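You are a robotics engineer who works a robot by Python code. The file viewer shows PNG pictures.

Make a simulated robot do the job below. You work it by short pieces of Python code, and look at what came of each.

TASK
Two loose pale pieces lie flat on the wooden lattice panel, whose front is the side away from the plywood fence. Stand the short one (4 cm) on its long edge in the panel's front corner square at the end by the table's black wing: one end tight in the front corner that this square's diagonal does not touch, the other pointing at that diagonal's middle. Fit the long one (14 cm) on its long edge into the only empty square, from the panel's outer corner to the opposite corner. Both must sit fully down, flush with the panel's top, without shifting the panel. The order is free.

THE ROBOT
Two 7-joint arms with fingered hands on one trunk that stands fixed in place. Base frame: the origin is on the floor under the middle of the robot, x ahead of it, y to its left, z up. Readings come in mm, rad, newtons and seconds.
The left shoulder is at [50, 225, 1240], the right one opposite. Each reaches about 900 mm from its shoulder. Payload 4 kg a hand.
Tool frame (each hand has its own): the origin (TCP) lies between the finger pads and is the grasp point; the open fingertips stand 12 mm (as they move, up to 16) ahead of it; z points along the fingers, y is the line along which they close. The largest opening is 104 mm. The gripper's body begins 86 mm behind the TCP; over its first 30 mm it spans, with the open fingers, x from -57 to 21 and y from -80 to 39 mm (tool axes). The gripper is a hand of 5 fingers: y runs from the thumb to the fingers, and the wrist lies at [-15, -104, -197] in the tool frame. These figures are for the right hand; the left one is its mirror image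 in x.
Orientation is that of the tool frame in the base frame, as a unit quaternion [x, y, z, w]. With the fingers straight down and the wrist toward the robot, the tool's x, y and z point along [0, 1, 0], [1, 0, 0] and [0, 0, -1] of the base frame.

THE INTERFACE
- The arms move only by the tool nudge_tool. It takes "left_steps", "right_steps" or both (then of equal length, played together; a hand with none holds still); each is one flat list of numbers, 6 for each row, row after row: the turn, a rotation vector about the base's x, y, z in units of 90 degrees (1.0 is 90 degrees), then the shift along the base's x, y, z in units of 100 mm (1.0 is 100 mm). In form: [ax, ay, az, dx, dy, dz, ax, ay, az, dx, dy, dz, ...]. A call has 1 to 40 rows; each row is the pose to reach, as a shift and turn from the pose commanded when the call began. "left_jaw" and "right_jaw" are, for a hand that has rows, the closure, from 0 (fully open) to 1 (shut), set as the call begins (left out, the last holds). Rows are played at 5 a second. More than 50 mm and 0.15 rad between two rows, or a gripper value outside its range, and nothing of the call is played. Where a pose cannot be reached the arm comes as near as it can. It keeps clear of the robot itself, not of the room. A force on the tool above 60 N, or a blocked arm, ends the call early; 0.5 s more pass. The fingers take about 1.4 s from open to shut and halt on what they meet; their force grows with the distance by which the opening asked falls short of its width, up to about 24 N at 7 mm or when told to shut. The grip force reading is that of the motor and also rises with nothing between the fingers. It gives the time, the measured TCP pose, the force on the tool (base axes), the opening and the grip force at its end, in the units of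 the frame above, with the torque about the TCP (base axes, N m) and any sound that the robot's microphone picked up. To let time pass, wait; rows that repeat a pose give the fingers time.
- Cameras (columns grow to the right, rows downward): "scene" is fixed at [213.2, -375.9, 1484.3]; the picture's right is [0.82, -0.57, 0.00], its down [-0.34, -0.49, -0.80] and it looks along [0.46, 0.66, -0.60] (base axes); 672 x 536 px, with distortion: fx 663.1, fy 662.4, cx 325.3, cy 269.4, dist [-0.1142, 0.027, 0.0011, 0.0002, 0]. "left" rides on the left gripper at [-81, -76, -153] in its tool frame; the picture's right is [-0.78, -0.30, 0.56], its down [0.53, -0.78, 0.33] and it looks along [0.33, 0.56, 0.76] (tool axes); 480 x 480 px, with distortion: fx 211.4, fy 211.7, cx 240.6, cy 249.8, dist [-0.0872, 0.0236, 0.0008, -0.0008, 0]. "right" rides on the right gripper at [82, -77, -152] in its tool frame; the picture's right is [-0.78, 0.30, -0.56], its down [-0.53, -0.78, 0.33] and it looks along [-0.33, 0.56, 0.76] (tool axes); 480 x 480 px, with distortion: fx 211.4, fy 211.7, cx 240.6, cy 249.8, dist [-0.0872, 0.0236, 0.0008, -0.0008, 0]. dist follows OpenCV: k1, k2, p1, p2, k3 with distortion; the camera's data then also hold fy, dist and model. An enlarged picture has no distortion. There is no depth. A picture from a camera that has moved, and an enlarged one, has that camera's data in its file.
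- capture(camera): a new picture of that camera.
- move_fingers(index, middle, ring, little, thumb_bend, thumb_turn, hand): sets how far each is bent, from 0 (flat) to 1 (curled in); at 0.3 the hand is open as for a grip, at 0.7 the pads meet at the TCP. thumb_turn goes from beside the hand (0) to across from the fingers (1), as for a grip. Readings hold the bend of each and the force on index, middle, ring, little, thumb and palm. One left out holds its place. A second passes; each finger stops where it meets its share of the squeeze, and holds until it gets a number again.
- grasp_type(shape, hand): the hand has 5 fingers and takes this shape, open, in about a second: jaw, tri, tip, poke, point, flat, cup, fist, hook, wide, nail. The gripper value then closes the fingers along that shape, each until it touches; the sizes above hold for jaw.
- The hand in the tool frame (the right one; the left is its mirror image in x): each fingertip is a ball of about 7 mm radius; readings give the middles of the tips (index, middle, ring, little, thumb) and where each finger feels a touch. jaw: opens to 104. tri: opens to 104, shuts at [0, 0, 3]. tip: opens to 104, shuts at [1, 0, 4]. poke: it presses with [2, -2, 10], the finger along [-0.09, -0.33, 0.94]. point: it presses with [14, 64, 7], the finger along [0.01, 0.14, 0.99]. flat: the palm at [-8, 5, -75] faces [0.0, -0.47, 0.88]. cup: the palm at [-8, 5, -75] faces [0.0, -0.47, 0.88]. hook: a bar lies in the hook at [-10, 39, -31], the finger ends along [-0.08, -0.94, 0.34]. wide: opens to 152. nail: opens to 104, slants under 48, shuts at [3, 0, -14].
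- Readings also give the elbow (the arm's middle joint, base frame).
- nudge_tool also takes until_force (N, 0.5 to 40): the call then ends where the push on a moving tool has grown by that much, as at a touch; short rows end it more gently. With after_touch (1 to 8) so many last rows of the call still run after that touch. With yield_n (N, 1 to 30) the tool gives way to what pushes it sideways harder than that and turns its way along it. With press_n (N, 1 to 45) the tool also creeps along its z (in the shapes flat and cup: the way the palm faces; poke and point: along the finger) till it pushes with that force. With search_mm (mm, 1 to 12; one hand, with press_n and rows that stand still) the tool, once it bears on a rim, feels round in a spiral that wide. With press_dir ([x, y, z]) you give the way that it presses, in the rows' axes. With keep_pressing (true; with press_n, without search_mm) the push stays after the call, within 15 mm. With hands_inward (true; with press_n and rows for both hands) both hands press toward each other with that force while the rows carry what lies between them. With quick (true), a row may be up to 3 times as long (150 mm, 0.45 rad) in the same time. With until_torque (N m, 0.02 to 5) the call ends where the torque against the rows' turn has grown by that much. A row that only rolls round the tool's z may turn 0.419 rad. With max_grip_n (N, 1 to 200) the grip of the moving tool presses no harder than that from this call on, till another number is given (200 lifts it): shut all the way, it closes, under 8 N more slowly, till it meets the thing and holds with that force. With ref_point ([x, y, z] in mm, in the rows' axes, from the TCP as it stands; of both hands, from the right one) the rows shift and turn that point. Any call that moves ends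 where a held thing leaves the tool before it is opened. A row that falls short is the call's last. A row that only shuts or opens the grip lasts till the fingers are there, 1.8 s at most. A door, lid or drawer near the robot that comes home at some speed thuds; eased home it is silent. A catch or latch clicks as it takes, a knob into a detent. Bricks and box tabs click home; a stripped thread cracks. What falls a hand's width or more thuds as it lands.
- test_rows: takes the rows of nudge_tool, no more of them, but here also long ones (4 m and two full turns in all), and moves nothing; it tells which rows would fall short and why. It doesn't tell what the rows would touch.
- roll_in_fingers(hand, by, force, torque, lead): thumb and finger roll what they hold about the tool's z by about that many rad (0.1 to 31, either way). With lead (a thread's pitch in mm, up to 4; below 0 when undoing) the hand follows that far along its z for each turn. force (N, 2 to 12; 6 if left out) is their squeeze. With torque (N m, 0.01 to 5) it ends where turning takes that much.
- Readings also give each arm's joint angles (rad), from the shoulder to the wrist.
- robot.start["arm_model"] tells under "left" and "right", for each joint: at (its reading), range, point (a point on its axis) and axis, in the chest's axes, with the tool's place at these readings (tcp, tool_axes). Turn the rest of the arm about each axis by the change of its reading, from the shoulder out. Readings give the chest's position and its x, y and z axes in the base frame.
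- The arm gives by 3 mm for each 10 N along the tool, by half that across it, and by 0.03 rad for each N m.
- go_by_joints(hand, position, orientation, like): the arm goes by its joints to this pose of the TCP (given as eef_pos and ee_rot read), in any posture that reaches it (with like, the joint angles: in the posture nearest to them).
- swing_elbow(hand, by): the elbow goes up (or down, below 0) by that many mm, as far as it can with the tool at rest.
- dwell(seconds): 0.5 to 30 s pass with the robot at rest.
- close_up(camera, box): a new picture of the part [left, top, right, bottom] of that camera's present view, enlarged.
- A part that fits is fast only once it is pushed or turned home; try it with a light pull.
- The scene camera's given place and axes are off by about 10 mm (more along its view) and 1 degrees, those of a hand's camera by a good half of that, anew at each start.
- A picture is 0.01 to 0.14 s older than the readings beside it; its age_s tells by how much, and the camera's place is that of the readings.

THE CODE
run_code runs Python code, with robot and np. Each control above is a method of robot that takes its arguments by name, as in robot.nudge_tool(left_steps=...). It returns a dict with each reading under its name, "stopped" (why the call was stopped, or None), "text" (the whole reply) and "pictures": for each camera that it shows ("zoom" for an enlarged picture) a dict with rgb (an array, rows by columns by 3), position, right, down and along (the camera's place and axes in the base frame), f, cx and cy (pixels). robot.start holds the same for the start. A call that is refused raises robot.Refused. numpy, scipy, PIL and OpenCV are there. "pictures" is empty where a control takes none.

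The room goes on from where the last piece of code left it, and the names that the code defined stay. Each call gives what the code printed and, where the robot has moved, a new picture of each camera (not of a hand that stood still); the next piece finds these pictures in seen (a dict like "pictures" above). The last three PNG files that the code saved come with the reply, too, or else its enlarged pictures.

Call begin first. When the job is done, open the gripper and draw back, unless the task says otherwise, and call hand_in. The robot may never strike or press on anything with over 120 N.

Request:
begin()

```text
The code runs in /workdir/runs/start0.
t: 0.0
left_eef_pos: [508.5, 321.2, 1081.2]
left_ee_rot: [0.658, 0.753, 0.001, 0.0]
left_wrist_force: [-1.2, 0.8, -0.6]
left_torque: [-0.01, -0.01, 0.01]
left_opening: 103.7
left_finger_force: 0.1
left_shape: jaw
left_bend: [0.3, 0.3, 0.3, 0.3, 0.3, 0.97]
left_finger forces: [0.1, 0.0, 0.1, 0.0, 0.1, 0.0]
left_fingertips: [[-6.0, 57.9, 3.8], [11.3, 59.3, 3.5], [27.9, 59.9, -0.1], [42.8, 57.5, -19.2], [0.0, -58.9, 2.6]]
left_joint angles: [0.829, 1.082, -0.545, 2.117, 0.935, -1.616, 0.836]
left_elbow: [188.8, 528.7, 1136.5]
right_eef_pos: [631.2, -181.4, 1146.6]
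right_ee_rot: [0.658, 0.753, 0.0, 0.0]
right_wrist_force: [0.3, -0.6, -0.2]
right_torque: [0.02, -0.01, -0.01]
right_opening: 103.4
right_finger_force: 0.0
right_shape: jaw
right_bend: [0.3, 0.3, 0.3, 0.3, 0.3, 0.97]
right_finger forces: [0.0, 0.0, 0.1, 0.0, 0.0, 0.0]
right_fingertips: [[5.9, 58.2, 2.7], [-11.6, 59.8, 3.8], [-28.5, 59.5, -0.1], [-43.8, 57.6, -19.9], [0.0, -59.1, 1.7]]
right_joint angles: [1.382, 0.674, -0.991, 1.649, 1.014, -1.545, 0.668]
right_elbow: [329.1, -430.1, 1195.2]
chest position: [0.5, -0.3, 1239.6]
chest axes: [[1.0, 0.0, 0.0], [0.0, 1.0, 0.0], [0.0, 0.0, 1.0]]
at 0 s; pictures: scene, right, left
```

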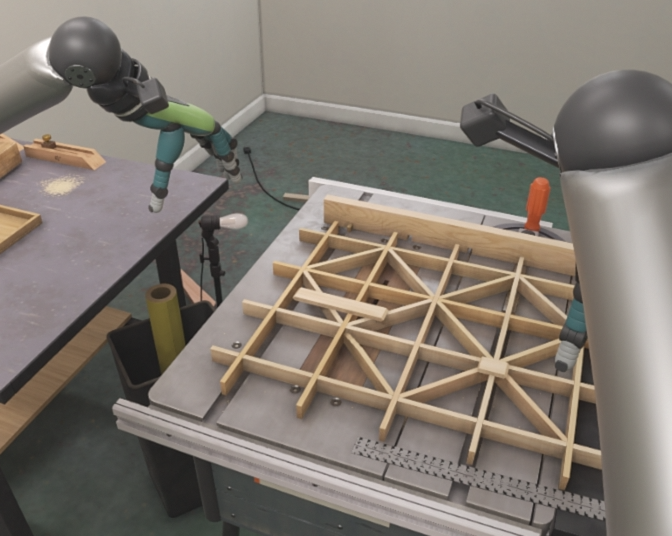

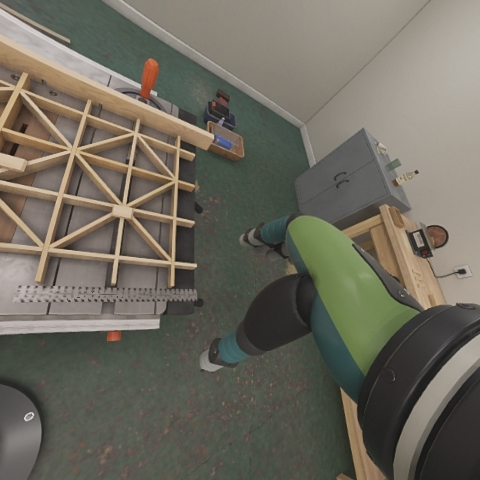

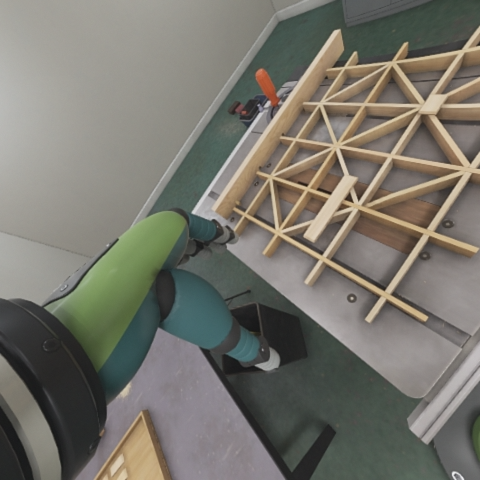

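```python
import json
print(robot.start.keys())
for k,v in robot.start['pictures'].items():
    print(k,{a:b for a,b in v.items() if a!='rgb'})
print(robot.start['arm_model'])
r=robot.close_up(camera='scene',box=[190,180,420,420])
r=robot.close_up(camera='scene',box=[400,240,630,500])
r=robot.close_up(camera='right',box=[0,60,240,320])
```

```text
dict_keys(['stopped', 'text', 't', 'left_eef_pos', 'left_ee_rot', 'left_wrist_force', 'left_torque', 'left_opening', 'left_finger_force', 'left_shape', 'left_bend', 'left_finger forces', 'left_fingertips', 'left_joint angles', 'left_elbow', 'right_eef_pos', 'right_ee_rot', 'right_wrist_force', 'right_torque', 'right_opening', 'right_finger_force', 'right_shape', 'right_bend', 'right_finger forces', 'right_fingertips', 'right_joint angles', 'right_elbow', 'chest position', 'chest axes', 'pictures', 'arm_model'])
scene {'position': array([ 213.2, -375.9, 1484.3]), 'right': array([ 0.8217, -0.5699,  0.    ]), 'down': array([-0.3421, -0.4932, -0.7998]), 'along': array([ 0.4558,  0.6572, -0.6002]), 'f': 663.1, 'cx': 325.3, 'cy': 269.4, 'fy': 662.4, 'dist': array([-0.1142,  0.027 ,  0.0011,  0.0002,  0.    ]), 'model': 'radial', 'age_s': 0.104}
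right {'position': array([ 544.8, -112.4, 1298.4]), 'right': array([ 0.3979, -0.7298,  0.556 ]), 'down': array([-0.699 , -0.6336, -0.3316]), 'along': array([ 0.5943, -0.2566, -0.7622]), 'f': 211.4, 'cx': 240.6, 'cy': 249.8, 'fy': 211.7, 'dist': array([-0.0872,  0.0236,  0.0008, -0.0008,  0.    ]), 'model': 'radial', 'age_s': 0.028}
left {'position': array([ 444.3,  230.9, 1234.3]), 'right': array([-0.1906, -0.8087, -0.5564]), 'down': array([-0.8405,  0.4273, -0.3332]), 'along': array([ 0.5072,  0.4042, -0.7612]), 'f': 211.4, 'cx': 240.6, 'cy': 249.8, 'fy': 211.7, 'dist': array([-0.0872,  0.0236,  0.0008, -0.0008,  0.    ]), 'model': 'radial', 'age_s': 0.039}
{'left': {'at': [0.82938, 1.08298, -0.54437, 2.11726, 0.93567, -1.61652, 0.83619], 'range': [[-1.15192, 2.96706], [-0.40143, 2.56563], [-2.56563, 2.56563], [0.03491, 2.51327], [-2.86234, 2.86234], [-2.00713, 2.00713], [-3.00197, 3.00197]], 'point': [[50.0, 155.0, 0.0], [50.0, 225.0, 0.0], [86.3, 317.7, -33.2], [189.3, 529.3, -104.4], [268.3, 471.5, -60.0], [403.5, 322.0, 38.6], [436.2, 326.4, -5.3]], 'axis': [[0.0, -1.0, 0.0], [0.6754, 0.0, 0.7375], [-0.3457, -0.8833, 0.3166], [0.2076, -0.401, -0.8922], [-0.6022, 0.6664, -0.4396], [-0.4974, -0.7439, -0.4463], [-0.5962, -0.0805, 0.7988]], 'slides': [False, False, False, False, False, False, False], 'tcp': [508.9, 321.1, -158.6], 'tool_axes': [[-0.1343, 0.9909, -0.0003], [0.9909, 0.1343, -0.0002], [-0.0002, -0.0003, -1.0]]}, 'right': {'at': [1.383, 0.67405, -0.99082, 1.64916, 1.01473, -1.54444, 0.66898], 'range': [[-1.15192, 2.96706], [-0.40143, 2.56563], [-2.56563, 2.56563], [0.03491, 2.51327], [-2.86234, 2.86234], [-2.00713, 2.00713], [-3.00197, 3.00197]], 'point': [[50.0, -155.0, 0.0], [50.0, -225.0, 0.0], [130.6, -290.5, -15.3], [330.9, -430.4, -42.3], [405.6, -367.9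, 3.1], [529.8, -210.7, 104.3], [562.6, -206.3, 60.4]], 'axis': [[0.0, -1.0, 0.0], [-0.1868, 0.0, -0.9824], [0.7675, -0.6242, -0.1459], [-0.1798, -0.4281, 0.8857], [0.5533, 0.7004, 0.4509], [0.5959, -0.7111, 0.3733], [0.5964, 0.0805, -0.7987]], 'slides': [False, False, False, False, False, False, False], 'tcp': [631.3, -181.9, -92.9], 'tool_axes': [[-0.1338, 0.991, 0.0], [0.991, 0.1338, 0.0], [0.0, 0.0, -1.0]]}}
at 0 s; pictures: 002_zoom.png, 003_zoom.png, 004_zoom.png
```

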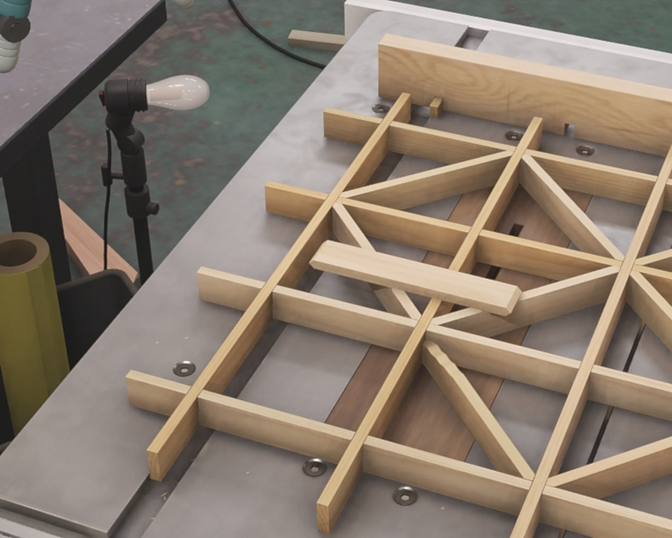

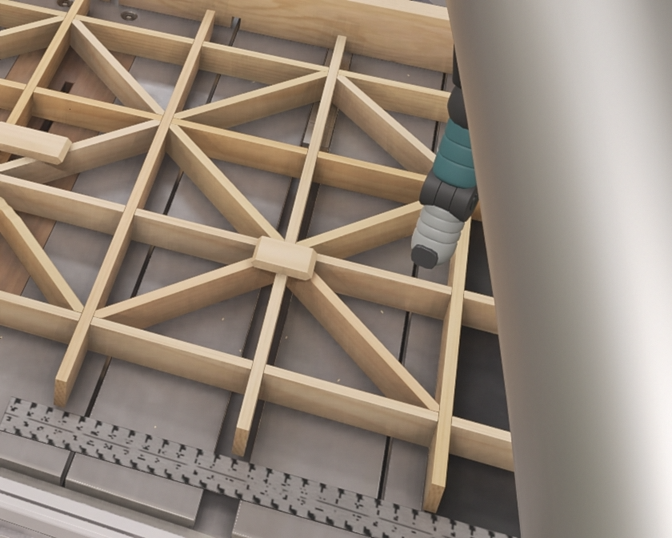

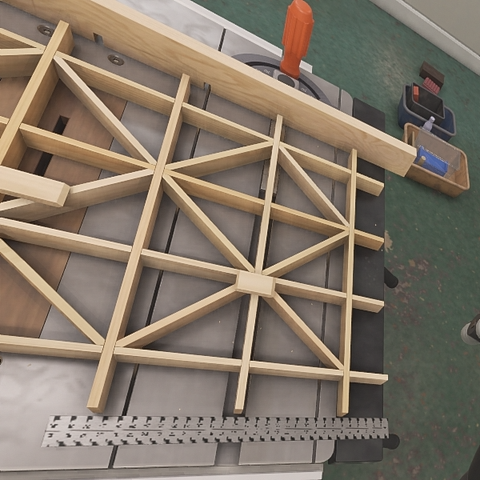

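```python
import cv2, os
from PIL import Image
from scipy.spatial.transform import Rotation as Rot
from scipy.optimize import least_squares
np.set_printoptions(precision=3,suppress=True,linewidth=150)
Z={}
r=robot.close_up(camera='scene',box=[280,260,400,356]); Z['s_long']=r['pictures']['zoom']
print({a:b for a,b in Z['s_long'].items() if a!='rgb'}, Z['s_long']['rgb'].shape)
r=robot.close_up(camera='scene',box=[465,340,590,465]); Z['s_short']=r['pictures']['zoom']
r=robot.close_up(camera='right',box=[100,190,190,280]); Z['r_short']=r['pictures']['zoom']
print(os.listdir('.'))
```

```text
{'position': array([ 213.2, -375.9, 1484.3]), 'right': array([ 0.822, -0.57 ,  0.   ]), 'down': array([-0.342, -0.493, -0.8  ]), 'along': array([ 0.456,  0.657, -0.6  ]), 'f': 3698.1, 'cx': 253.6, 'cy': 52.7, 'age_s': 0.104} (538, 672, 3)
['now.json', '.link', '.new', '.mark', '.shown', 'printed.txt', 'pics']
at 0 s; pictures: 005_zoom.png, 006_zoom.png, 007_zoom.png
```

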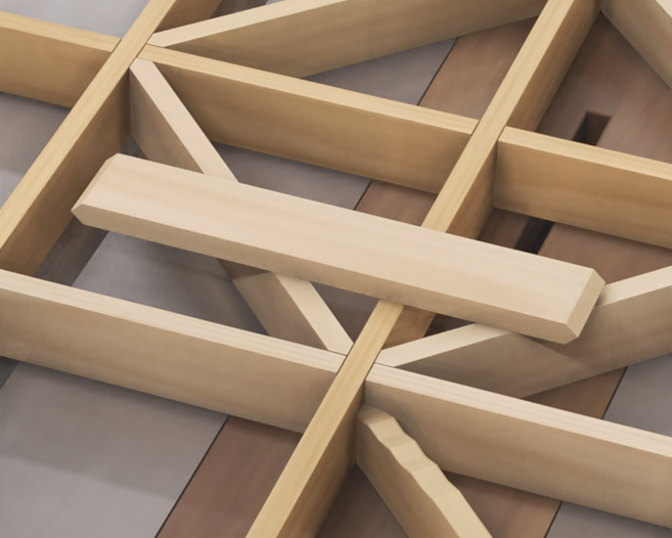

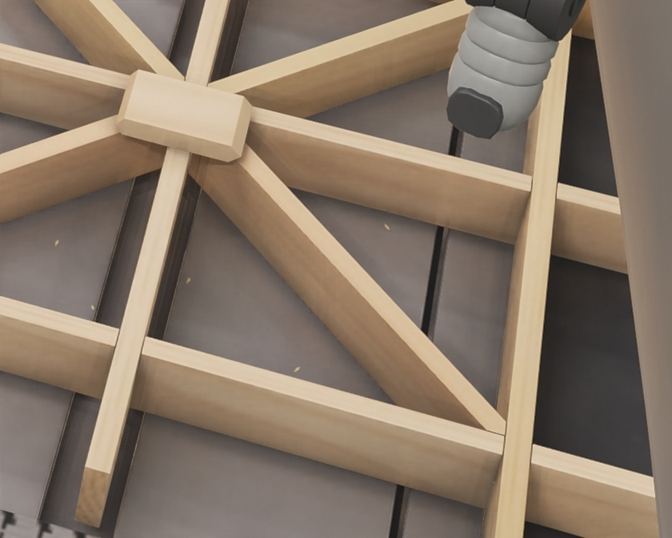

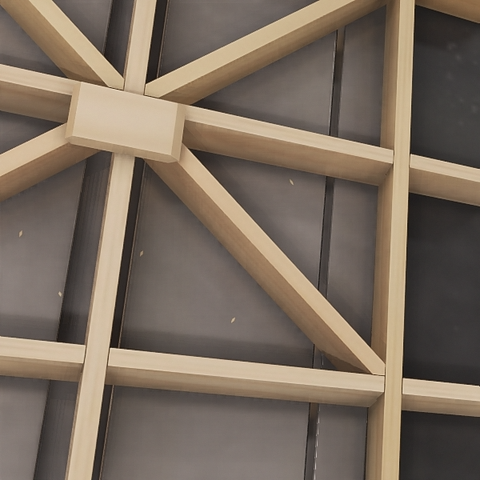

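```python
def camR(c): 
    M=np.array([c['right'],c['down'],c['along']],float)
    u,s,vt=np.linalg.svd(M); return u@vt
def K(c): return np.array([[c['f'],0,c['cx']],[0,c.get('fy',c['f']),c['cy']],[0,0,1.]])
def D(c): return np.array(c.get('dist',np.zeros(5)),float)
def proj(c,P):
    P=np.atleast_2d(np.array(P,float)); X=(P-np.array(c['position']))@camR(c).T
    uv,_=cv2.projectPoints(X,np.zeros(3),np.zeros(3),K(c),D(c)); return uv[:,0]
def ray(c,uv):
    uv=np.atleast_2d(np.array(uv,float))
    n=cv2.undistortPointsIter(uv[:,None,:],K(c),D(c),None,None,(3,50,1e-10))[:,0]
    d=np.c_[n,np.ones(len(n))]@camR(c); return d/np.linalg.norm(d,axis=1)[:,None]
def onz(c,uv,z):
    d=ray(c,uv); p=np.array(c['position']); return p+d*((z-p[2])/d[:,2])[:,None]
def tri(obs):
    A=np.zeros((3,3));b=np.zeros(3)
    for c,uv in obs:
        d=ray(c,uv)[0];M=np.eye(3)-np.outer(d,d);A+=M;b+=M@np.array(c['position'])
    P=np.linalg.solve(A,b)
    return P,[np.linalg.norm(np.cross(P-np.array(c['position']),ray(c,uv)[0])) for c,uv in obs]
S0=robot.start['pictures']
sc=[(240,356),(316,374),(396,398),(480,421),(569,445),(346,320),(436,300)]
ri=[None,None,(45,251),(116,258),(173,264),None,(74,152)]
le=[(387,295),(430,232),(470,170),None,None,(359,204),(391,157)]
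for a,b,c in zip(sc,ri,le):
    o=[(S0['scene'],a)]
    if b:o.append((S0['right'],b))
    if c:o.append((S0['left'],c))
    print(tri(o))
r=robot.close_up(camera='left',box=[240,100,480,340]); Z['l0']=r['pictures']['zoom']
```

```text
(array([489.844, 207.655, 865.433]), [np.float64(8.919399734190154), np.float64(8.919399734189968)])
(array([549.711, 117.354, 874.816]), [np.float64(8.470235834481802), np.float64(8.47023583448182)])
(array([609.036,  31.835, 875.824]), [np.float64(10.243332852978472), np.float64(3.316172453292622), np.float64(9.89129031741493)])
(array([675.256, -46.632, 849.626]), [np.float64(1.3146358632452284), np.float64(1.314635863245392)])
(array([ 734.138, -139.549,  855.414]), [np.float64(3.6384432542839837), np.float64(3.638443254283977)])
(array([639.291, 176.532, 880.738]), [np.float64(8.738048963363084), np.float64(8.738048963363198)])
(array([720.568, 103.729, 920.683]), [np.float64(4.563362477902445), np.float64(34.943541474573884), np.float64(37.13585041716914)])
at 0 s; pictures: 008_zoom.png
```

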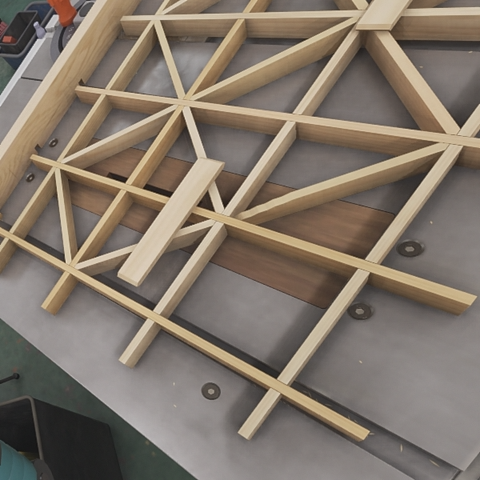

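```python
import time
print(open('now.json').read()[:600])
ST={'last':robot.start}
def upd(r):
    ST['last']=r; return r
def pose(h,r=None):
    r=r or ST['last']
    return np.array(r[h+'_eef_pos'],float),Rot.from_quat(r[h+'_ee_rot'])
def show(r,h):
    print('t',r['t'],'stopped',r['stopped'])
    for k in ['eef_pos','ee_rot','wrist_force','torque','opening','finger_force','bend','finger forces','fingertips','joint angles','elbow']:
        print('  ',h,k,r.get(h+'_'+k))
r=upd(robot.grasp_type(shape='tip',hand='right'))
print(r['text'])
r=upd(robot.grasp_type(shape='tri',hand='left'))
print(r['text'])
```

```text
{"scene": "pics/001_scene", "right": "pics/001_right", "left": "pics/001_left"}
t: 0.9
left_eef_pos: [508.5, 321.1, 1081.2]
left_ee_rot: [0.658, 0.753, 0.001, 0.0]
left_wrist_force: [-0.4, -0.8, 0.0]
left_torque: [0.0, -0.04, -0.02]
left_opening: 103.7
left_finger_force: 0.0
left_shape: jaw
left_bend: [0.3, 0.3, 0.3, 0.3, 0.3, 0.97]
left_finger forces: [0.0, 0.0, 0.0, 0.0, 0.0, 0.1]
left_fingertips: [[-6.0, 57.9, 3.8], [11.3, 59.3, 3.5], [27.9, 59.9, -0.1], [42.8, 57.5, -19.2], [0.0, -58.9, 2.6]]
left_joint angles: [0.829, 1.082, -0.545, 2.117, 0.935, -1.616, 0.836]
left_elbow: [188.8, 528.7, 1136.5]
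right_eef_pos: [631.1, -181.3, 1146.6]
right_ee_rot: [0.658, 0.753, 0.0, 0.0]
right_wrist_force: [0.0, -0.9, 0.1]
right_torque: [0.0, -0.04, 0.0]
right_opening: 103.2
right_finger_force: 0.1
right_shape: tip
right_bend: [0.31, 0.9, 0.92, 0.92, 0.3, 0.97]
right_finger forces: [0.0, 0.1, 0.1, 0.0, 0.0, 0.0]
right_fingertips: [[0.2, 57.8, 3.3], [-8.8, -3.5, -41.8], [-25.2, -7.8, -50.1], [-36.9, -8.9, -54.8], [0.0, -59.1, 1.7]]
right_joint angles: [1.382, 0.674, -0.991, 1.649, 1.014, -1.545, 0.67]
right_elbow: [329.1, -430.1, 1195.2]
chest position: [0.5, -0.3, 1239.6]
chest axes: [[1.0, 0.0, 0.0], [0.0, 1.0, 0.0], [0.0, 0.0, 1.0]]
t: 1.8
left_eef_pos: [508.5, 321.2, 1081.2]
left_ee_rot: [0.658, 0.753, 0.001, 0.0]
left_wrist_force: [0.5, 0.8, -0.5]
left_torque: [0.0, -0.03, 0.02]
left_opening: 102.0
left_finger_force: 0.0
left_shape: tri
left_bend: [0.31, 0.3, 0.92, 0.92, 0.3, 0.97]
left_finger forces: [0.0, 0.0, 0.1, 0.1, 0.0, 0.0]
left_fingertips: [[-8.5, 57.8, 3.3], [9.1, 58.5, 3.9], [24.7, -7.1, -50.5], [36.8, -9.1, -54.7], [0.0, -58.9, 2.6]]
left_joint angles: [0.829, 1.082, -0.545, 2.117, 0.935, -1.616, 0.836]
left_elbow: [188.8, 528.7, 1136.5]
right_eef_pos: [631.2, -181.4, 1146.6]
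right_ee_rot: [0.658, 0.753, 0.0, 0.0]
right_wrist_force: [-0.8, 0.0, 0.5]
right_torque: [-0.01, -0.02, -0.03]
right_opening: 104.1
right_finger_force: 0.0
right_shape: tip
right_bend: [0.3, 0.93, 0.95, 0.96, 0.3, 0.97]
right_finger forces: [0.0, 0.0, 0.0, 0.1, 0.1, 0.0]
right_fingertips: [[-0.5, 57.5, 2.2], [-9.4, -3.4, -46.9], [-24.9, -7.4, -54.7], [-35.6, -8.1, -60.9], [-0.2, -59.9, 1.8]]
right_joint angles: [1.382, 0.674, -0.991, 1.649, 1.014, -1.545, 0.668]
right_elbow: [329.1, -430.1, 1195.2]
chest position: [0.5, -0.3, 1239.6]
chest axes: [[1.0, 0.0, 0.0], [0.0, 1.0, 0.0], [0.0, 0.0, 1.0]]
at 2 s; pictures: scene
```

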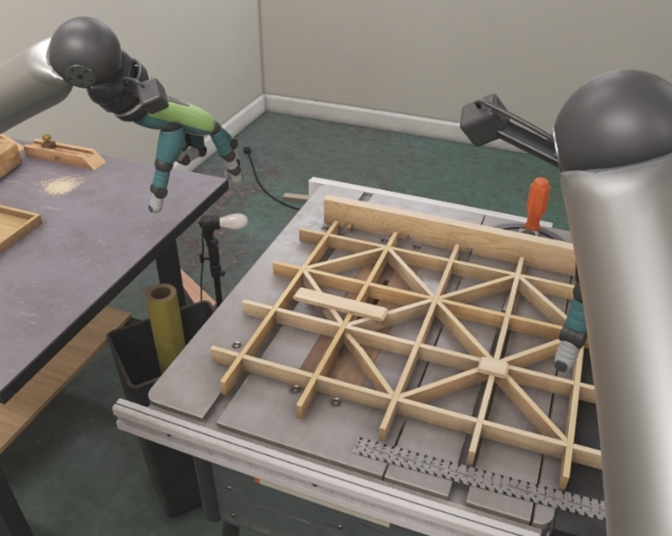

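```python
AM=robot.start['arm_model']; CH=np.array(robot.start['chest position'])
def fk(h,q,full=False):
    m=AM[h]; R=np.eye(3); t=np.zeros(3); pts=[];axs=[]
    for i in range(7):
        a=np.array(m['axis'][i]);a/=np.linalg.norm(a);p=np.array(m['point'][i])
        pts.append(R@p+t+CH); axs.append(R@a)
        Ri=Rot.from_rotvec(a*(q[i]-m['at'][i])).as_matrix()
        t=R@(p-Ri@p)+t; R=R@Ri
    P=R@np.array(m['tcp'])+t+CH; Rt=R@np.array(m['tool_axes']).T
    return (P,Rt,pts,axs) if full else (P,Rt)
def ik(h,P,R,q0=None,w=0.5):
    m=AM[h]; lo,hi=np.array(m['range']).T
    q0=np.array(m['at'] if q0 is None else q0); q0=np.clip(q0,lo+0.031,hi-0.031)
    Rm=R.as_matrix()
    def f(q):
        p,r=fk(h,q); return np.r_[p-P,200*Rot.from_matrix(r@Rm.T).as_rotvec(),w*(q-q0)]
    s=least_squares(f,q0,bounds=(lo+0.03,hi-0.03)); e=f(s.x)
    return s.x,np.linalg.norm(e[:3]),np.linalg.norm(e[3:6])/200,np.min(np.r_[s.x-lo,hi-s.x])
def Rzy(z,y):
    z=np.array(z,float);z/=np.linalg.norm(z);y=np.array(y,float);y=y-z*(y@z);y/=np.linalg.norm(y)
    return Rot.from_matrix(np.c_[np.cross(y,z),y,z])
def Rdown(deg): # tool y heading in degrees from base x
    a=np.radians(deg); return Rzy([0,0,-1],[np.cos(a),np.sin(a),0])
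CMD={h:pose(h) for h in ['left','right']}
def mkrows(h,wps,step=30,rstep=0.1,n=None):
    p0,R0=CMD[h]; rows=[]; pa,Ra=p0,R0
    for (pb,Rb) in wps:
        pb=np.array(pb,float); rv=(Rb*Ra.inv()).as_rotvec()
        k=n or max(1,int(np.ceil(max(np.linalg.norm(pb-pa)/step,np.linalg.norm(rv)/rstep))))
        for i in range(1,k+1):
            s=i/k; p=pa+(pb-pa)*s; R=Rot.from_rotvec(rv*s)*Ra
            rows.append(np.r_[(R*R0.inv()).as_rotvec()/(np.pi/2),(p-p0)/100])
        pa,Ra=pb,Rb
    return rows
def flat(rows): return [float(x) for r in rows for x in r]
def test(h,wps,step=30,rstep=0.1):
    r=robot.test_rows(**{h+'_steps':flat(mkrows(h,wps,step,rstep))}); print(r['text']); return r
def go(h,p=None,R=None,jaw=None,step=30,rstep=0.1,hold=1,wps=None,n=None,verbose=True,**kw):
    if wps is None: wps=[(CMD[h][0] if p is None else np.array(p,float),CMD[h][1] if R is None else R)]
    rows=mkrows(h,wps,step,rstep,n); rows+= [rows[-1]]*hold
    assert len(rows)<=40,len(rows)
    a={h+'_steps':flat(rows)}
    if jaw is not None:a[h+'_jaw']=float(jaw)
    r=upd(robot.nudge_tool(**a,**kw))
    pm,Rm=pose(h)
    if r['stopped'] or 'press_n' in kw or 'yield_n' in kw: CMD[h]=(pm,Rm)
    else: CMD[h]=(np.array(wps[-1][0],float),wps[-1][1])
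    if verbose:
        print(h,'t',r['t'],'stop:',r['stopped'],'pos',pm,'err',pm-wps[-1][0],'rerr',(Rm*wps[-1][1].inv()).as_rotvec(),'F',r[h+'_wrist_force'],'open',r[h+'_opening'],'gf',r[h+'_finger_force'],r[h+'_finger forces'])
        for l in r['text'].split('\n'):
            if not l.startswith(('left_','right_','t:','chest')): print('   >',l)
    return r
print(fk('left',ST['last']['left_joint angles']))
test('left',[([520,230,1000],Rdown(7.7))])
test('right',[([690,-100,1000],Rdown(7.7))])
```

```text
(array([ 509.544,  320.419, 1080.592]), array([[-0.134,  0.991, -0.   ],
       [ 0.991,  0.134, -0.001],
       [-0.001, -0.   , -1.   ]]))
every row is in reach
left fingertips at the last pose, as now bent (base frame): [[579.0, 230.0, 997.0], [578.0, 247.0, 996.0], [509.0, 254.0, 1050.0], [507.0, 264.0, 1056.0], [462.0, 222.0, 998.0]]
every row is in reach
right fingertips at the last pose, as now bent (base frame): [[748.0, -93.0, 998.0], [687.0, -110.0, 1047.0], [687.0, -126.0, 1055.0], [687.0, -137.0, 1061.0], [631.0, -108.0, 998.0]]
at 2 s; pictures: scene
```

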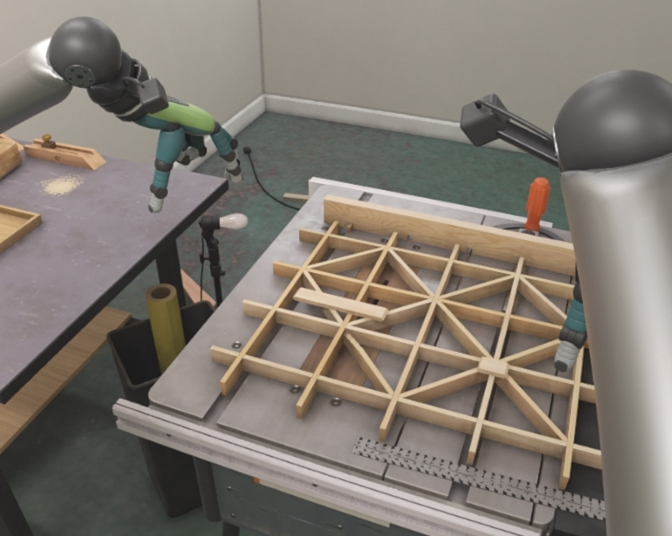

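```python
import pickle
VIEWS=[]
def snap(h,tiles=True,boxes=None):
    r=robot.capture(camera=h); c=r['pictures'][h]
    v={'h':h,'full':c,'pose':pose(h) if h!='scene' else None,'q':ST['last'].get(h+'_joint angles'),'z':[]}
    if boxes is None and tiles:
        boxes=[[x,y,x+160,y+160] for y in (0,160,320) for x in (0,160,320)]
    for b in boxes or []:
        v['z'].append(robot.close_up(camera=h,box=b)['pictures']['zoom'])
    VIEWS.append(v); return v
def save(img,name): Image.fromarray(np.ascontiguousarray(img)).save(name)
t0=time.time()
v=snap('left'); v=snap('right'); print(time.time()-t0)
go('left',[520,230,1000],Rdown(7.7),hold=3)
v=snap('left'); save(v['z'][4]['rgb'],'a.png')
```

```text
23.827735900878906
left t 3.5 stop: None pos [ 519.8  229.9 1000. ] err [-0.2 -0.1  0. ] rerr [ 0.002 -0.001  0.   ] F [-0.7, 0.4, 0.0] open 102.0 gf 0.1 [0.0, 0.0, 0.0, 0.0, 0.1, 0.0]
   > left joints allow a turn about the tool's z of: [4.014, -1.92]
at 4 s; pictures: scene, left, a.png
```

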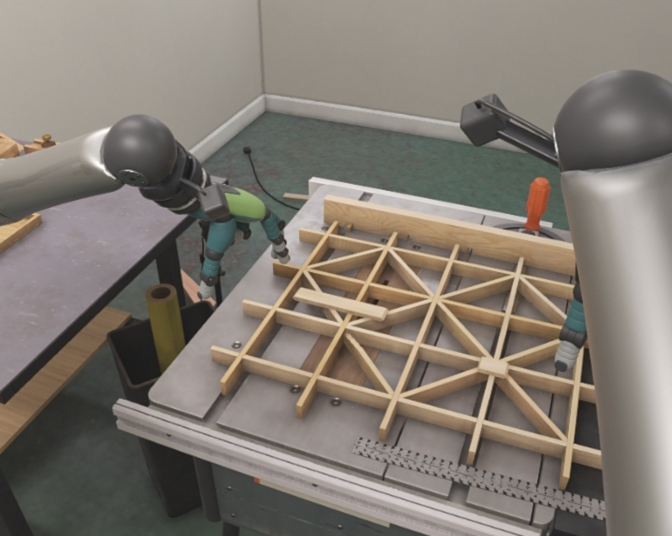

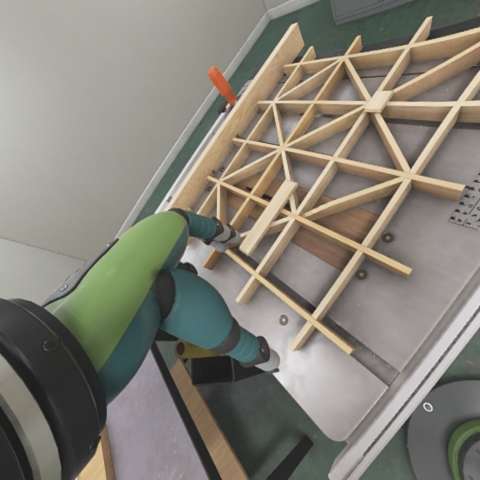

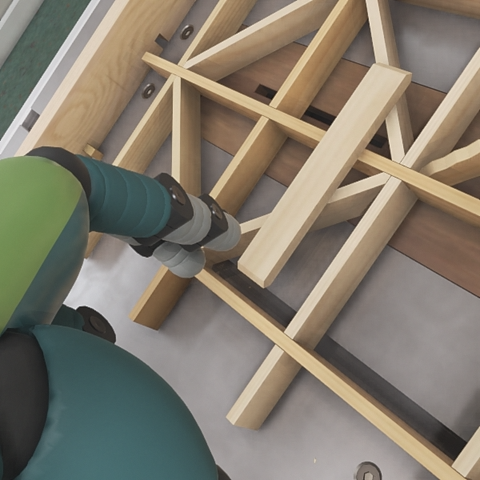

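```python
for p,R in [([560,200,970],Rdown(-45)),([560,200,960],Rdown(-100)),([600,200,1040],Rot.from_rotvec([0,-0.35,0])*Rdown(-70))]:
    go('left',p,R,hold=3)
    v=snap('left')
for i in range(3): save(VIEWS[-3+i]['full']['rgb'],f'a{i}.png')
```

```text
left t 6.2 stop: None pos [560.4 198.7 970.3] err [ 0.4 -1.3  0.3] rerr [ 0.003 -0.001 -0.001] F [-0.6, -0.1, 0.5] open 102.0 gf 0.0 [0.0, 0.1, 0.1, 0.0, 0.1, 0.0]
   > left joints allow a turn about the tool's z of: [2.967, -2.793]
left t 8.9 stop: None pos [559.9 201.  958.4] err [-0.1  1.  -1.6] rerr [-0.001  0.008  0.004] F [0.9, 0.2, 0.4] open 102.0 gf 0.0 [0.0, 0.1, 0.1, 0.0, 0.1, 0.0]
   > left joints allow a turn about the tool's z of: [1.92, -3.84]
left t 11.0 stop: None pos [ 601.6  198.9 1039.9] err [ 1.6 -1.1 -0.1] rerr [ 0.003 -0.001 -0.002] F [-0.4, 0.0, 0.6] open 102.0 gf 0.0 [0.0, 0.1, 0.0, 0.0, 0.1, 0.1]
   > left joints allow a turn about the tool's z of: [2.618, -2.793]
at 11 s; pictures: scene, left, a0.png, a1.png, a2.png
```

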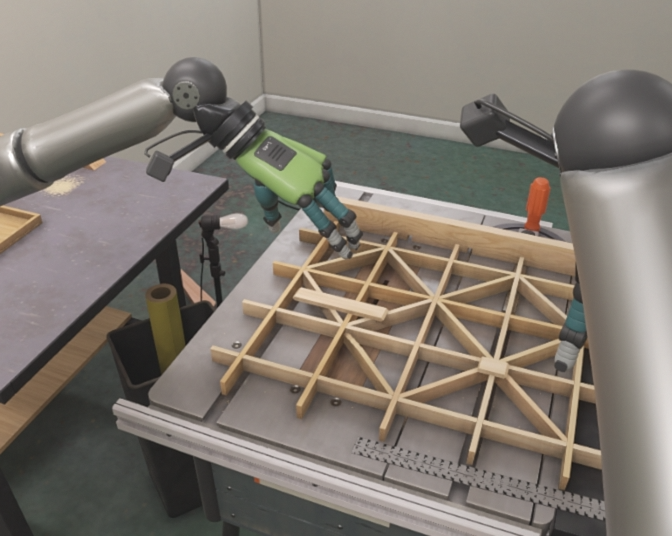

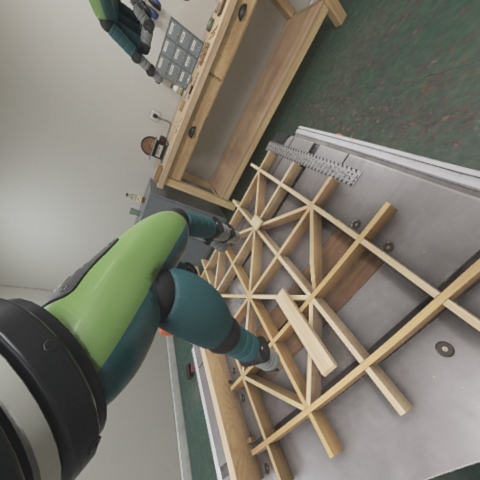

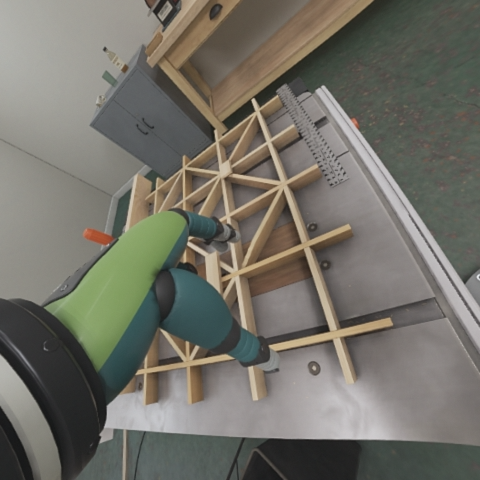

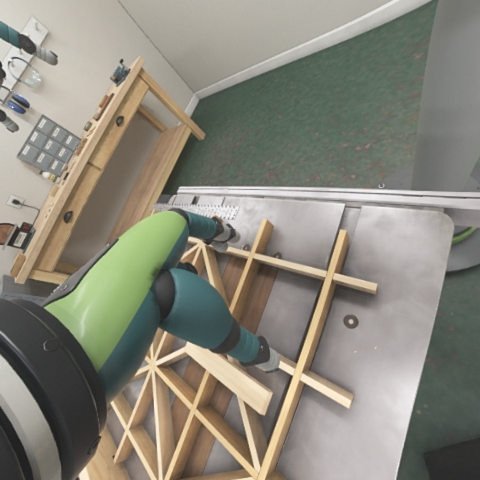

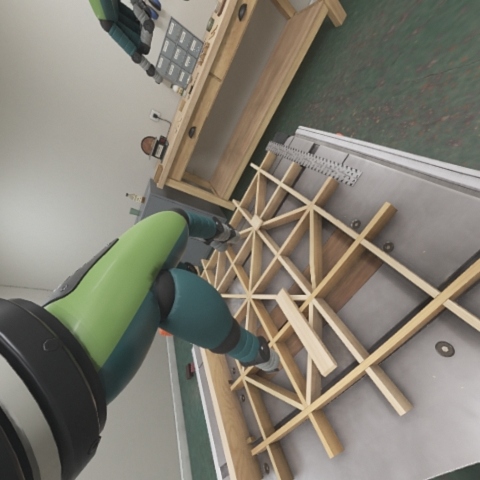

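```python
for p,R in [([600,230,950],Rdown(-10)),([590,230,960],Rdown(35))]:
    go('left',p,R,hold=3)
    v=snap('left')
save(VIEWS[-1]['full']['rgb'],'a0.png')
go('left',[480,380,1080],Rdown(0),hold=1)
test('right',[([690,-100,1000],Rdown(7.7)),([700,-50,970],Rdown(45)),([660,-60,960],Rdown(85)),([600,50,970],Rdown(70)),([620,0,1000],Rdown(-25))],step=60,rstep=0.2)
for p,R in [([690,-100,1000],Rdown(7.7)),([700,-50,970],Rdown(45))]:
    go('right',p,R,hold=3)
    v=snap('right')
save(VIEWS[-2]['full']['rgb'],'a1.png')
```

```text
left t 13.9 stop: None pos [599.1 230.1 951.5] err [-0.9  0.1  1.5] rerr [-0.006 -0.002  0.   ] F [0.2, -0.1, 0.1] open 102.0 gf 0.0 [0.0, 0.1, 0.0, 0.1, 0.0, 0.0]
   > left joints allow a turn about the tool's z of: [3.142, -2.618]
left t 16.2 stop: None pos [591.5 230.9 960. ] err [1.5 0.9 0. ] rerr [0.001 0.002 0.001] F [-0.1, 0.3, 0.2] open 102.0 gf 0.0 [0.1, 0.0, 0.1, 0.1, 0.1, 0.1]
   > left joints allow a turn about the tool's z of: [4.014, -0.349]
left t 18.3 stop: None pos [ 480.   381.1 1080.6] err [0.  1.1 0.6] rerr [0.    0.    0.004] F [0.5, 0.4, 0.2] open 102.0 gf 0.0 [0.0, 0.0, 0.0, 0.0, 0.0, 0.0]
   > left joints allow a turn about the tool's z of: [3.491, -2.443]
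every row is in reach
right fingertips at the last pose, as now bent (base frame): [[673.0, -25.0, 998.0], [613.0, -7.0, 1047.0], [603.0, -20.0, 1055.0], [598.0, -30.0, 1061.0], [566.0, 25.0, 998.0]]
right t 20.2 stop: None pos [691.4 -99.4 999.5] err [ 1.4  0.6 -0.5] rerr [0. 0. 0.] F [0.8, 0.4, -0.6] open 104.1 gf 0.0 [0.0, 0.0, 0.0, 0.0, 0.1, 0.0]
   > right joints allow a turn about the tool's z of: [1.745, -1.571]
right t 22.3 stop: None pos [698.4 -50.3 971.4] err [-1.6 -0.3  1.4] rerr [-0.005 -0.002 -0.   ] F [0.4, 0.8, -0.5] open 104.1 gf 0.0 [0.0, 0.0, 0.1, 0.1, 0.1, 0.1]
   > right joints allow a turn about the tool's z of: [2.094, -0.873]
at 22 s; pictures: scene, right, left, a0.png, a1.png
```

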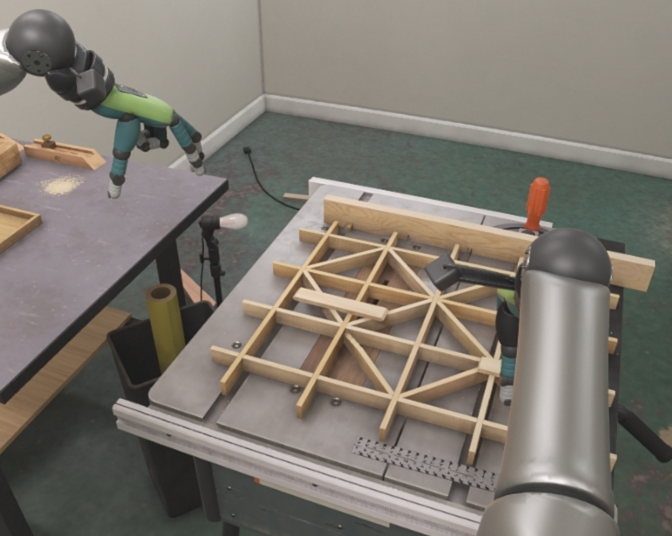

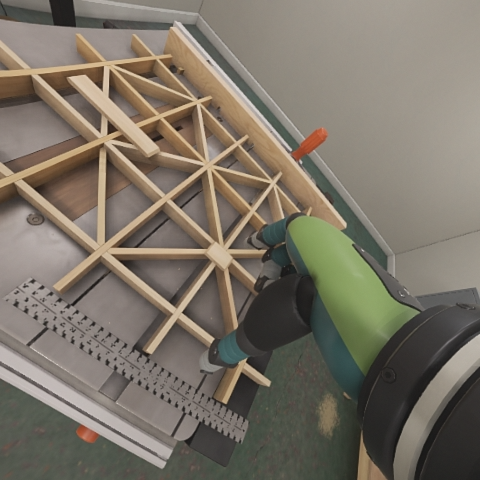

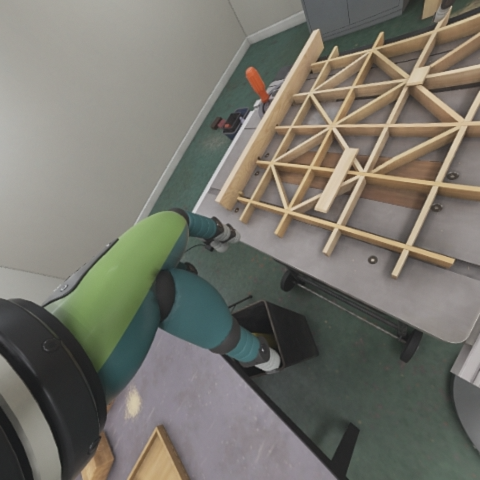

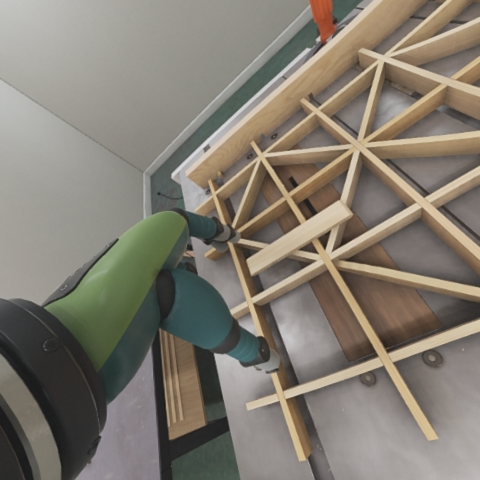

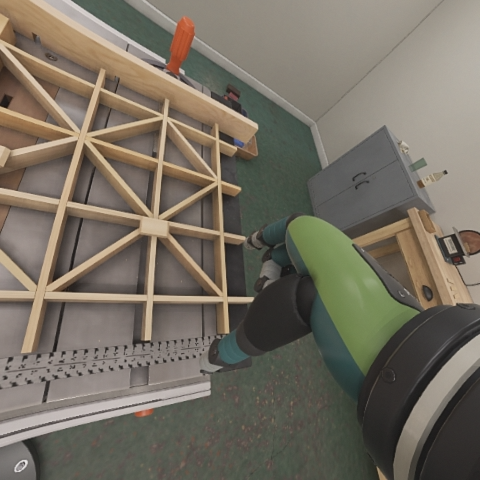

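```python
for p,R in [([660,-60,950],Rdown(85)),([600,120,960],Rdown(70)),([620,20,1000],Rdown(-20))]:
    go('right',p,R,hold=3)
    v=snap('right')
for i in range(3): save(VIEWS[-3+i]['full']['rgb'],f'a{i}.png')
go('right',[620,-200,1050],Rdown(20),hold=1)
v=snap('scene',boxes=[[190,200,400,420],[380,220,600,480]])
print(len(VIEWS))
```

```text
right t 24.4 stop: None pos [659.8 -59.3 950.1] err [-0.2  0.7  0.1] rerr [ 0.004 -0.002 -0.001] F [-0.3, -0.1, -0.1] open 104.1 gf 0.0 [0.0, 0.0, 0.0, 0.1, 0.0, 0.0]
   > right joints allow a turn about the tool's z of: [3.142, -0.524]
right t 26.5 stop: None pos [601.7 119.8 959.9] err [ 1.7 -0.2 -0.1] rerr [ 0.004 -0.003 -0.001] F [0.8, 0.2, 0.3] open 104.1 gf 0.1 [0.0, 0.0, 0.0, 0.0, 0.1, 0.1]
   > right joints allow a turn about the tool's z of: [2.094, -0.873]
right t 30.4 stop: None pos [ 619.2   20.2 1000.9] err [-0.8  0.2  0.9] rerr [ 0.004 -0.002  0.001] F [0.1, -0.4, 0.0] open 104.1 gf 0.1 [0.0, 0.0, 0.1, 0.0, 0.1, 0.0]
   > right joints allow a turn about the tool's z of: [1.396, -2.618]
right t 32.6 stop: None pos [ 620.9 -202.  1050.6] err [ 0.9 -2.   0.6] rerr [ 0.001 -0.006  0.001] F [-0.1, -0.9, 0.3] open 104.1 gf 0.2 [0.1, 0.1, 0.1, 0.0, 0.1, 0.0]
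   > right joints allow a turn about the tool's z of: [2.967, -2.094]
14
at 33 s; pictures: scene, right, a0.png, a1.png, a2.png
```

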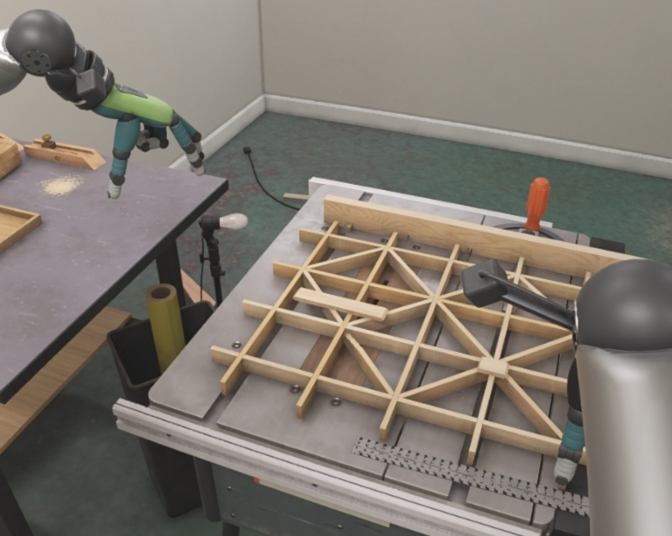

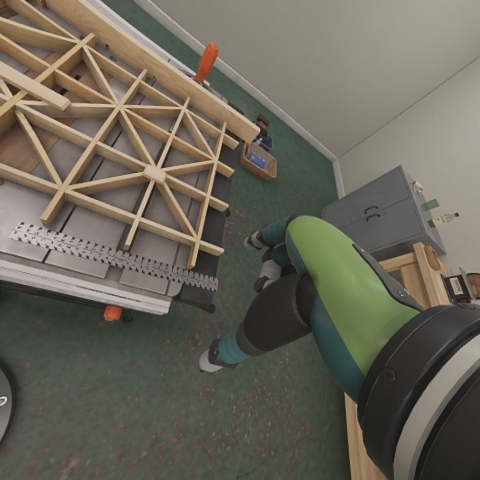

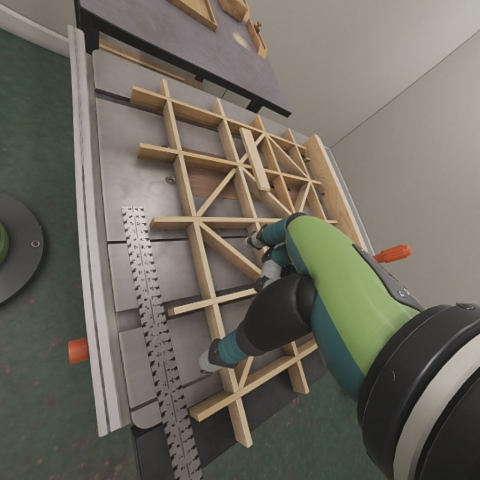

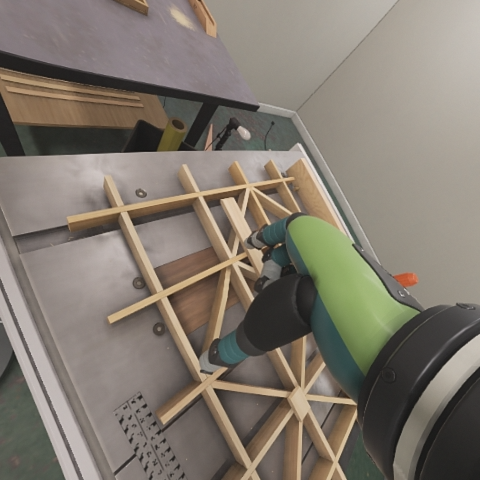

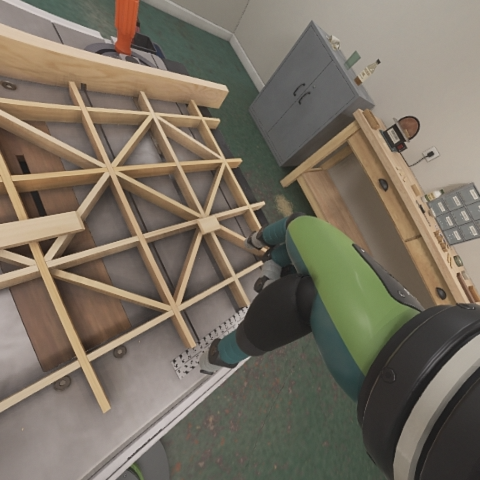

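```python
CL={0:{(0,0):(387,295),(1,0):(430,232),(2,0):(470,170),(1,1):(359,204),(2,2):(335,146),(0,2):(277,231),(0,1):(323,259),(1,3):(270,176),(2,1):(391,157)},
1:{(2,0):(45,251),(3,0):(116,258),(4,0):(173,264),(2,2):(74,152),(4,2):(177,183),(3,3):(136,134)},
2:{(0,0):(314,321),(1,0):(362,248),(2,0):(408,176),(1,1):(293,215),(2,2):(282,147),(0,1):(256,275),(1,3):(218,183)},
3:{(0,0):(336,334),(1,0):(307,245),(2,0):(284,184),(1,1):(238,272),(0,2):(191,363)},
4:{(0,0):(331,276),(0,1):(299,372),(0,2):(258,477),(2,2):(152,367)},
5:{(0,0):(441,298),(1,0):(361,239),(2,0):(311,205),(1,1):(311,297),(0,1):(368,360),(0,2):(308,408),(2,2):(249,296),(1,3):(245,375)},
7:{(0,0):(281,396),(1,0):(385,358),(1,1):(327,260),(2,2):(358,146),(2,1):(423,204),(1,3):(261,155),(0,1):(250,303)},
8:{(2,0):(40,294),(3,0):(149,298),(4,0):(224,299),(2,2):(83,137),(4,2):(219,181),(3,3):(165,117),(2,1):(63,205)},
9:{(2,0):(102,251),(3,0):(175,313),(1,1):(105,140),(2,2):(207,165),(0,2):(107,64),(1,3):(199,101),(3,3):(273,182),(0,1):(33,71)},
10:{(0,0):(167,98),(1,0):(179,152),(2,0):(194,220),(3,0):(211,301),(4,0):(234,395),(1,1):(238,166)},
11:{(0,0):(122,209),(1,0):(161,294),(0,1):(196,195),(1,1):(232,260),(0,2):(248,186)},
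12:{(1,0):(82,360),(2,0):(174,310),(3,0):(232,280),(2,2):(111,168),(1,1):(44,266),(2,1):(141,237),(3,3):(153,115),(4,2):(223,161)},
13:{(0,0):(240,356),(1,0):(316,374),(2,0):(396,398),(3,0):(480,421),(4,0):(569,445),(1,1):(346,320),(2,2):(436,300),(0,2):(304,269),(1,3):(388,248)}}
def fixcam(c,e):
    # e: 3 translations in camera axes (mm), 3 rotations in camera axes (rad)
    Rm=camR(c); c2=dict(c); c2['position']=np.array(c['position'])+Rm.T@e[:3]
    R2=Rot.from_rotvec(e[3:6]).as_matrix()@Rm
    c2['right'],c2['down'],c2['along']=R2; return c2
def panel(x):
    a=x[3]; U=np.array([np.cos(a),np.sin(a),0]); V=np.array([-np.sin(a),np.cos(a),0]); return x[:3],U,V,x[4],x[5]
HI={'left':0,'right':1,'scene':2}
def res(x):
    O,U,V,pu,pv=panel(x); out=[]
    for k,d in CL.items():
        v=VIEWS[k]; e=x[6+6*HI[v['h']]:12+6*HI[v['h']]]; c=fixcam(v['full'],e)
        P=np.array([O+U*pu*i+V*pv*j for i,j in d]); out.append((proj(c,P)-np.array(list(d.values()))).ravel())
    pr=np.tile([5,5,5,.01,.01,.01],3)*np.repeat([1,1,2],6)
    return np.r_[np.concatenate(out),x[6:]/pr]
x0=np.r_[490,208,865,np.radians(-55),106,106,np.zeros(18)]
s=least_squares(res,x0,loss='soft_l1',x_scale='jac'); X=s.x
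print(X[:6],np.degrees(X[3])); print(X[6:].reshape(3,6)); print(np.std(s.fun),np.abs(s.fun).max())
```

```text
[496.325 212.296 882.278  -0.984 106.429 106.668] -56.40092510988046
[[-2.504 -0.591  0.446  0.001  0.002 -0.014]
 [ 9.3   -3.677 -3.731  0.004  0.003 -0.003]
 [ 0.466  2.056 -8.888 -0.024 -0.009  0.001]]
1.1377005050358082 5.699718506235683
at 33 s; pictures: none, as the robot has not moved
```

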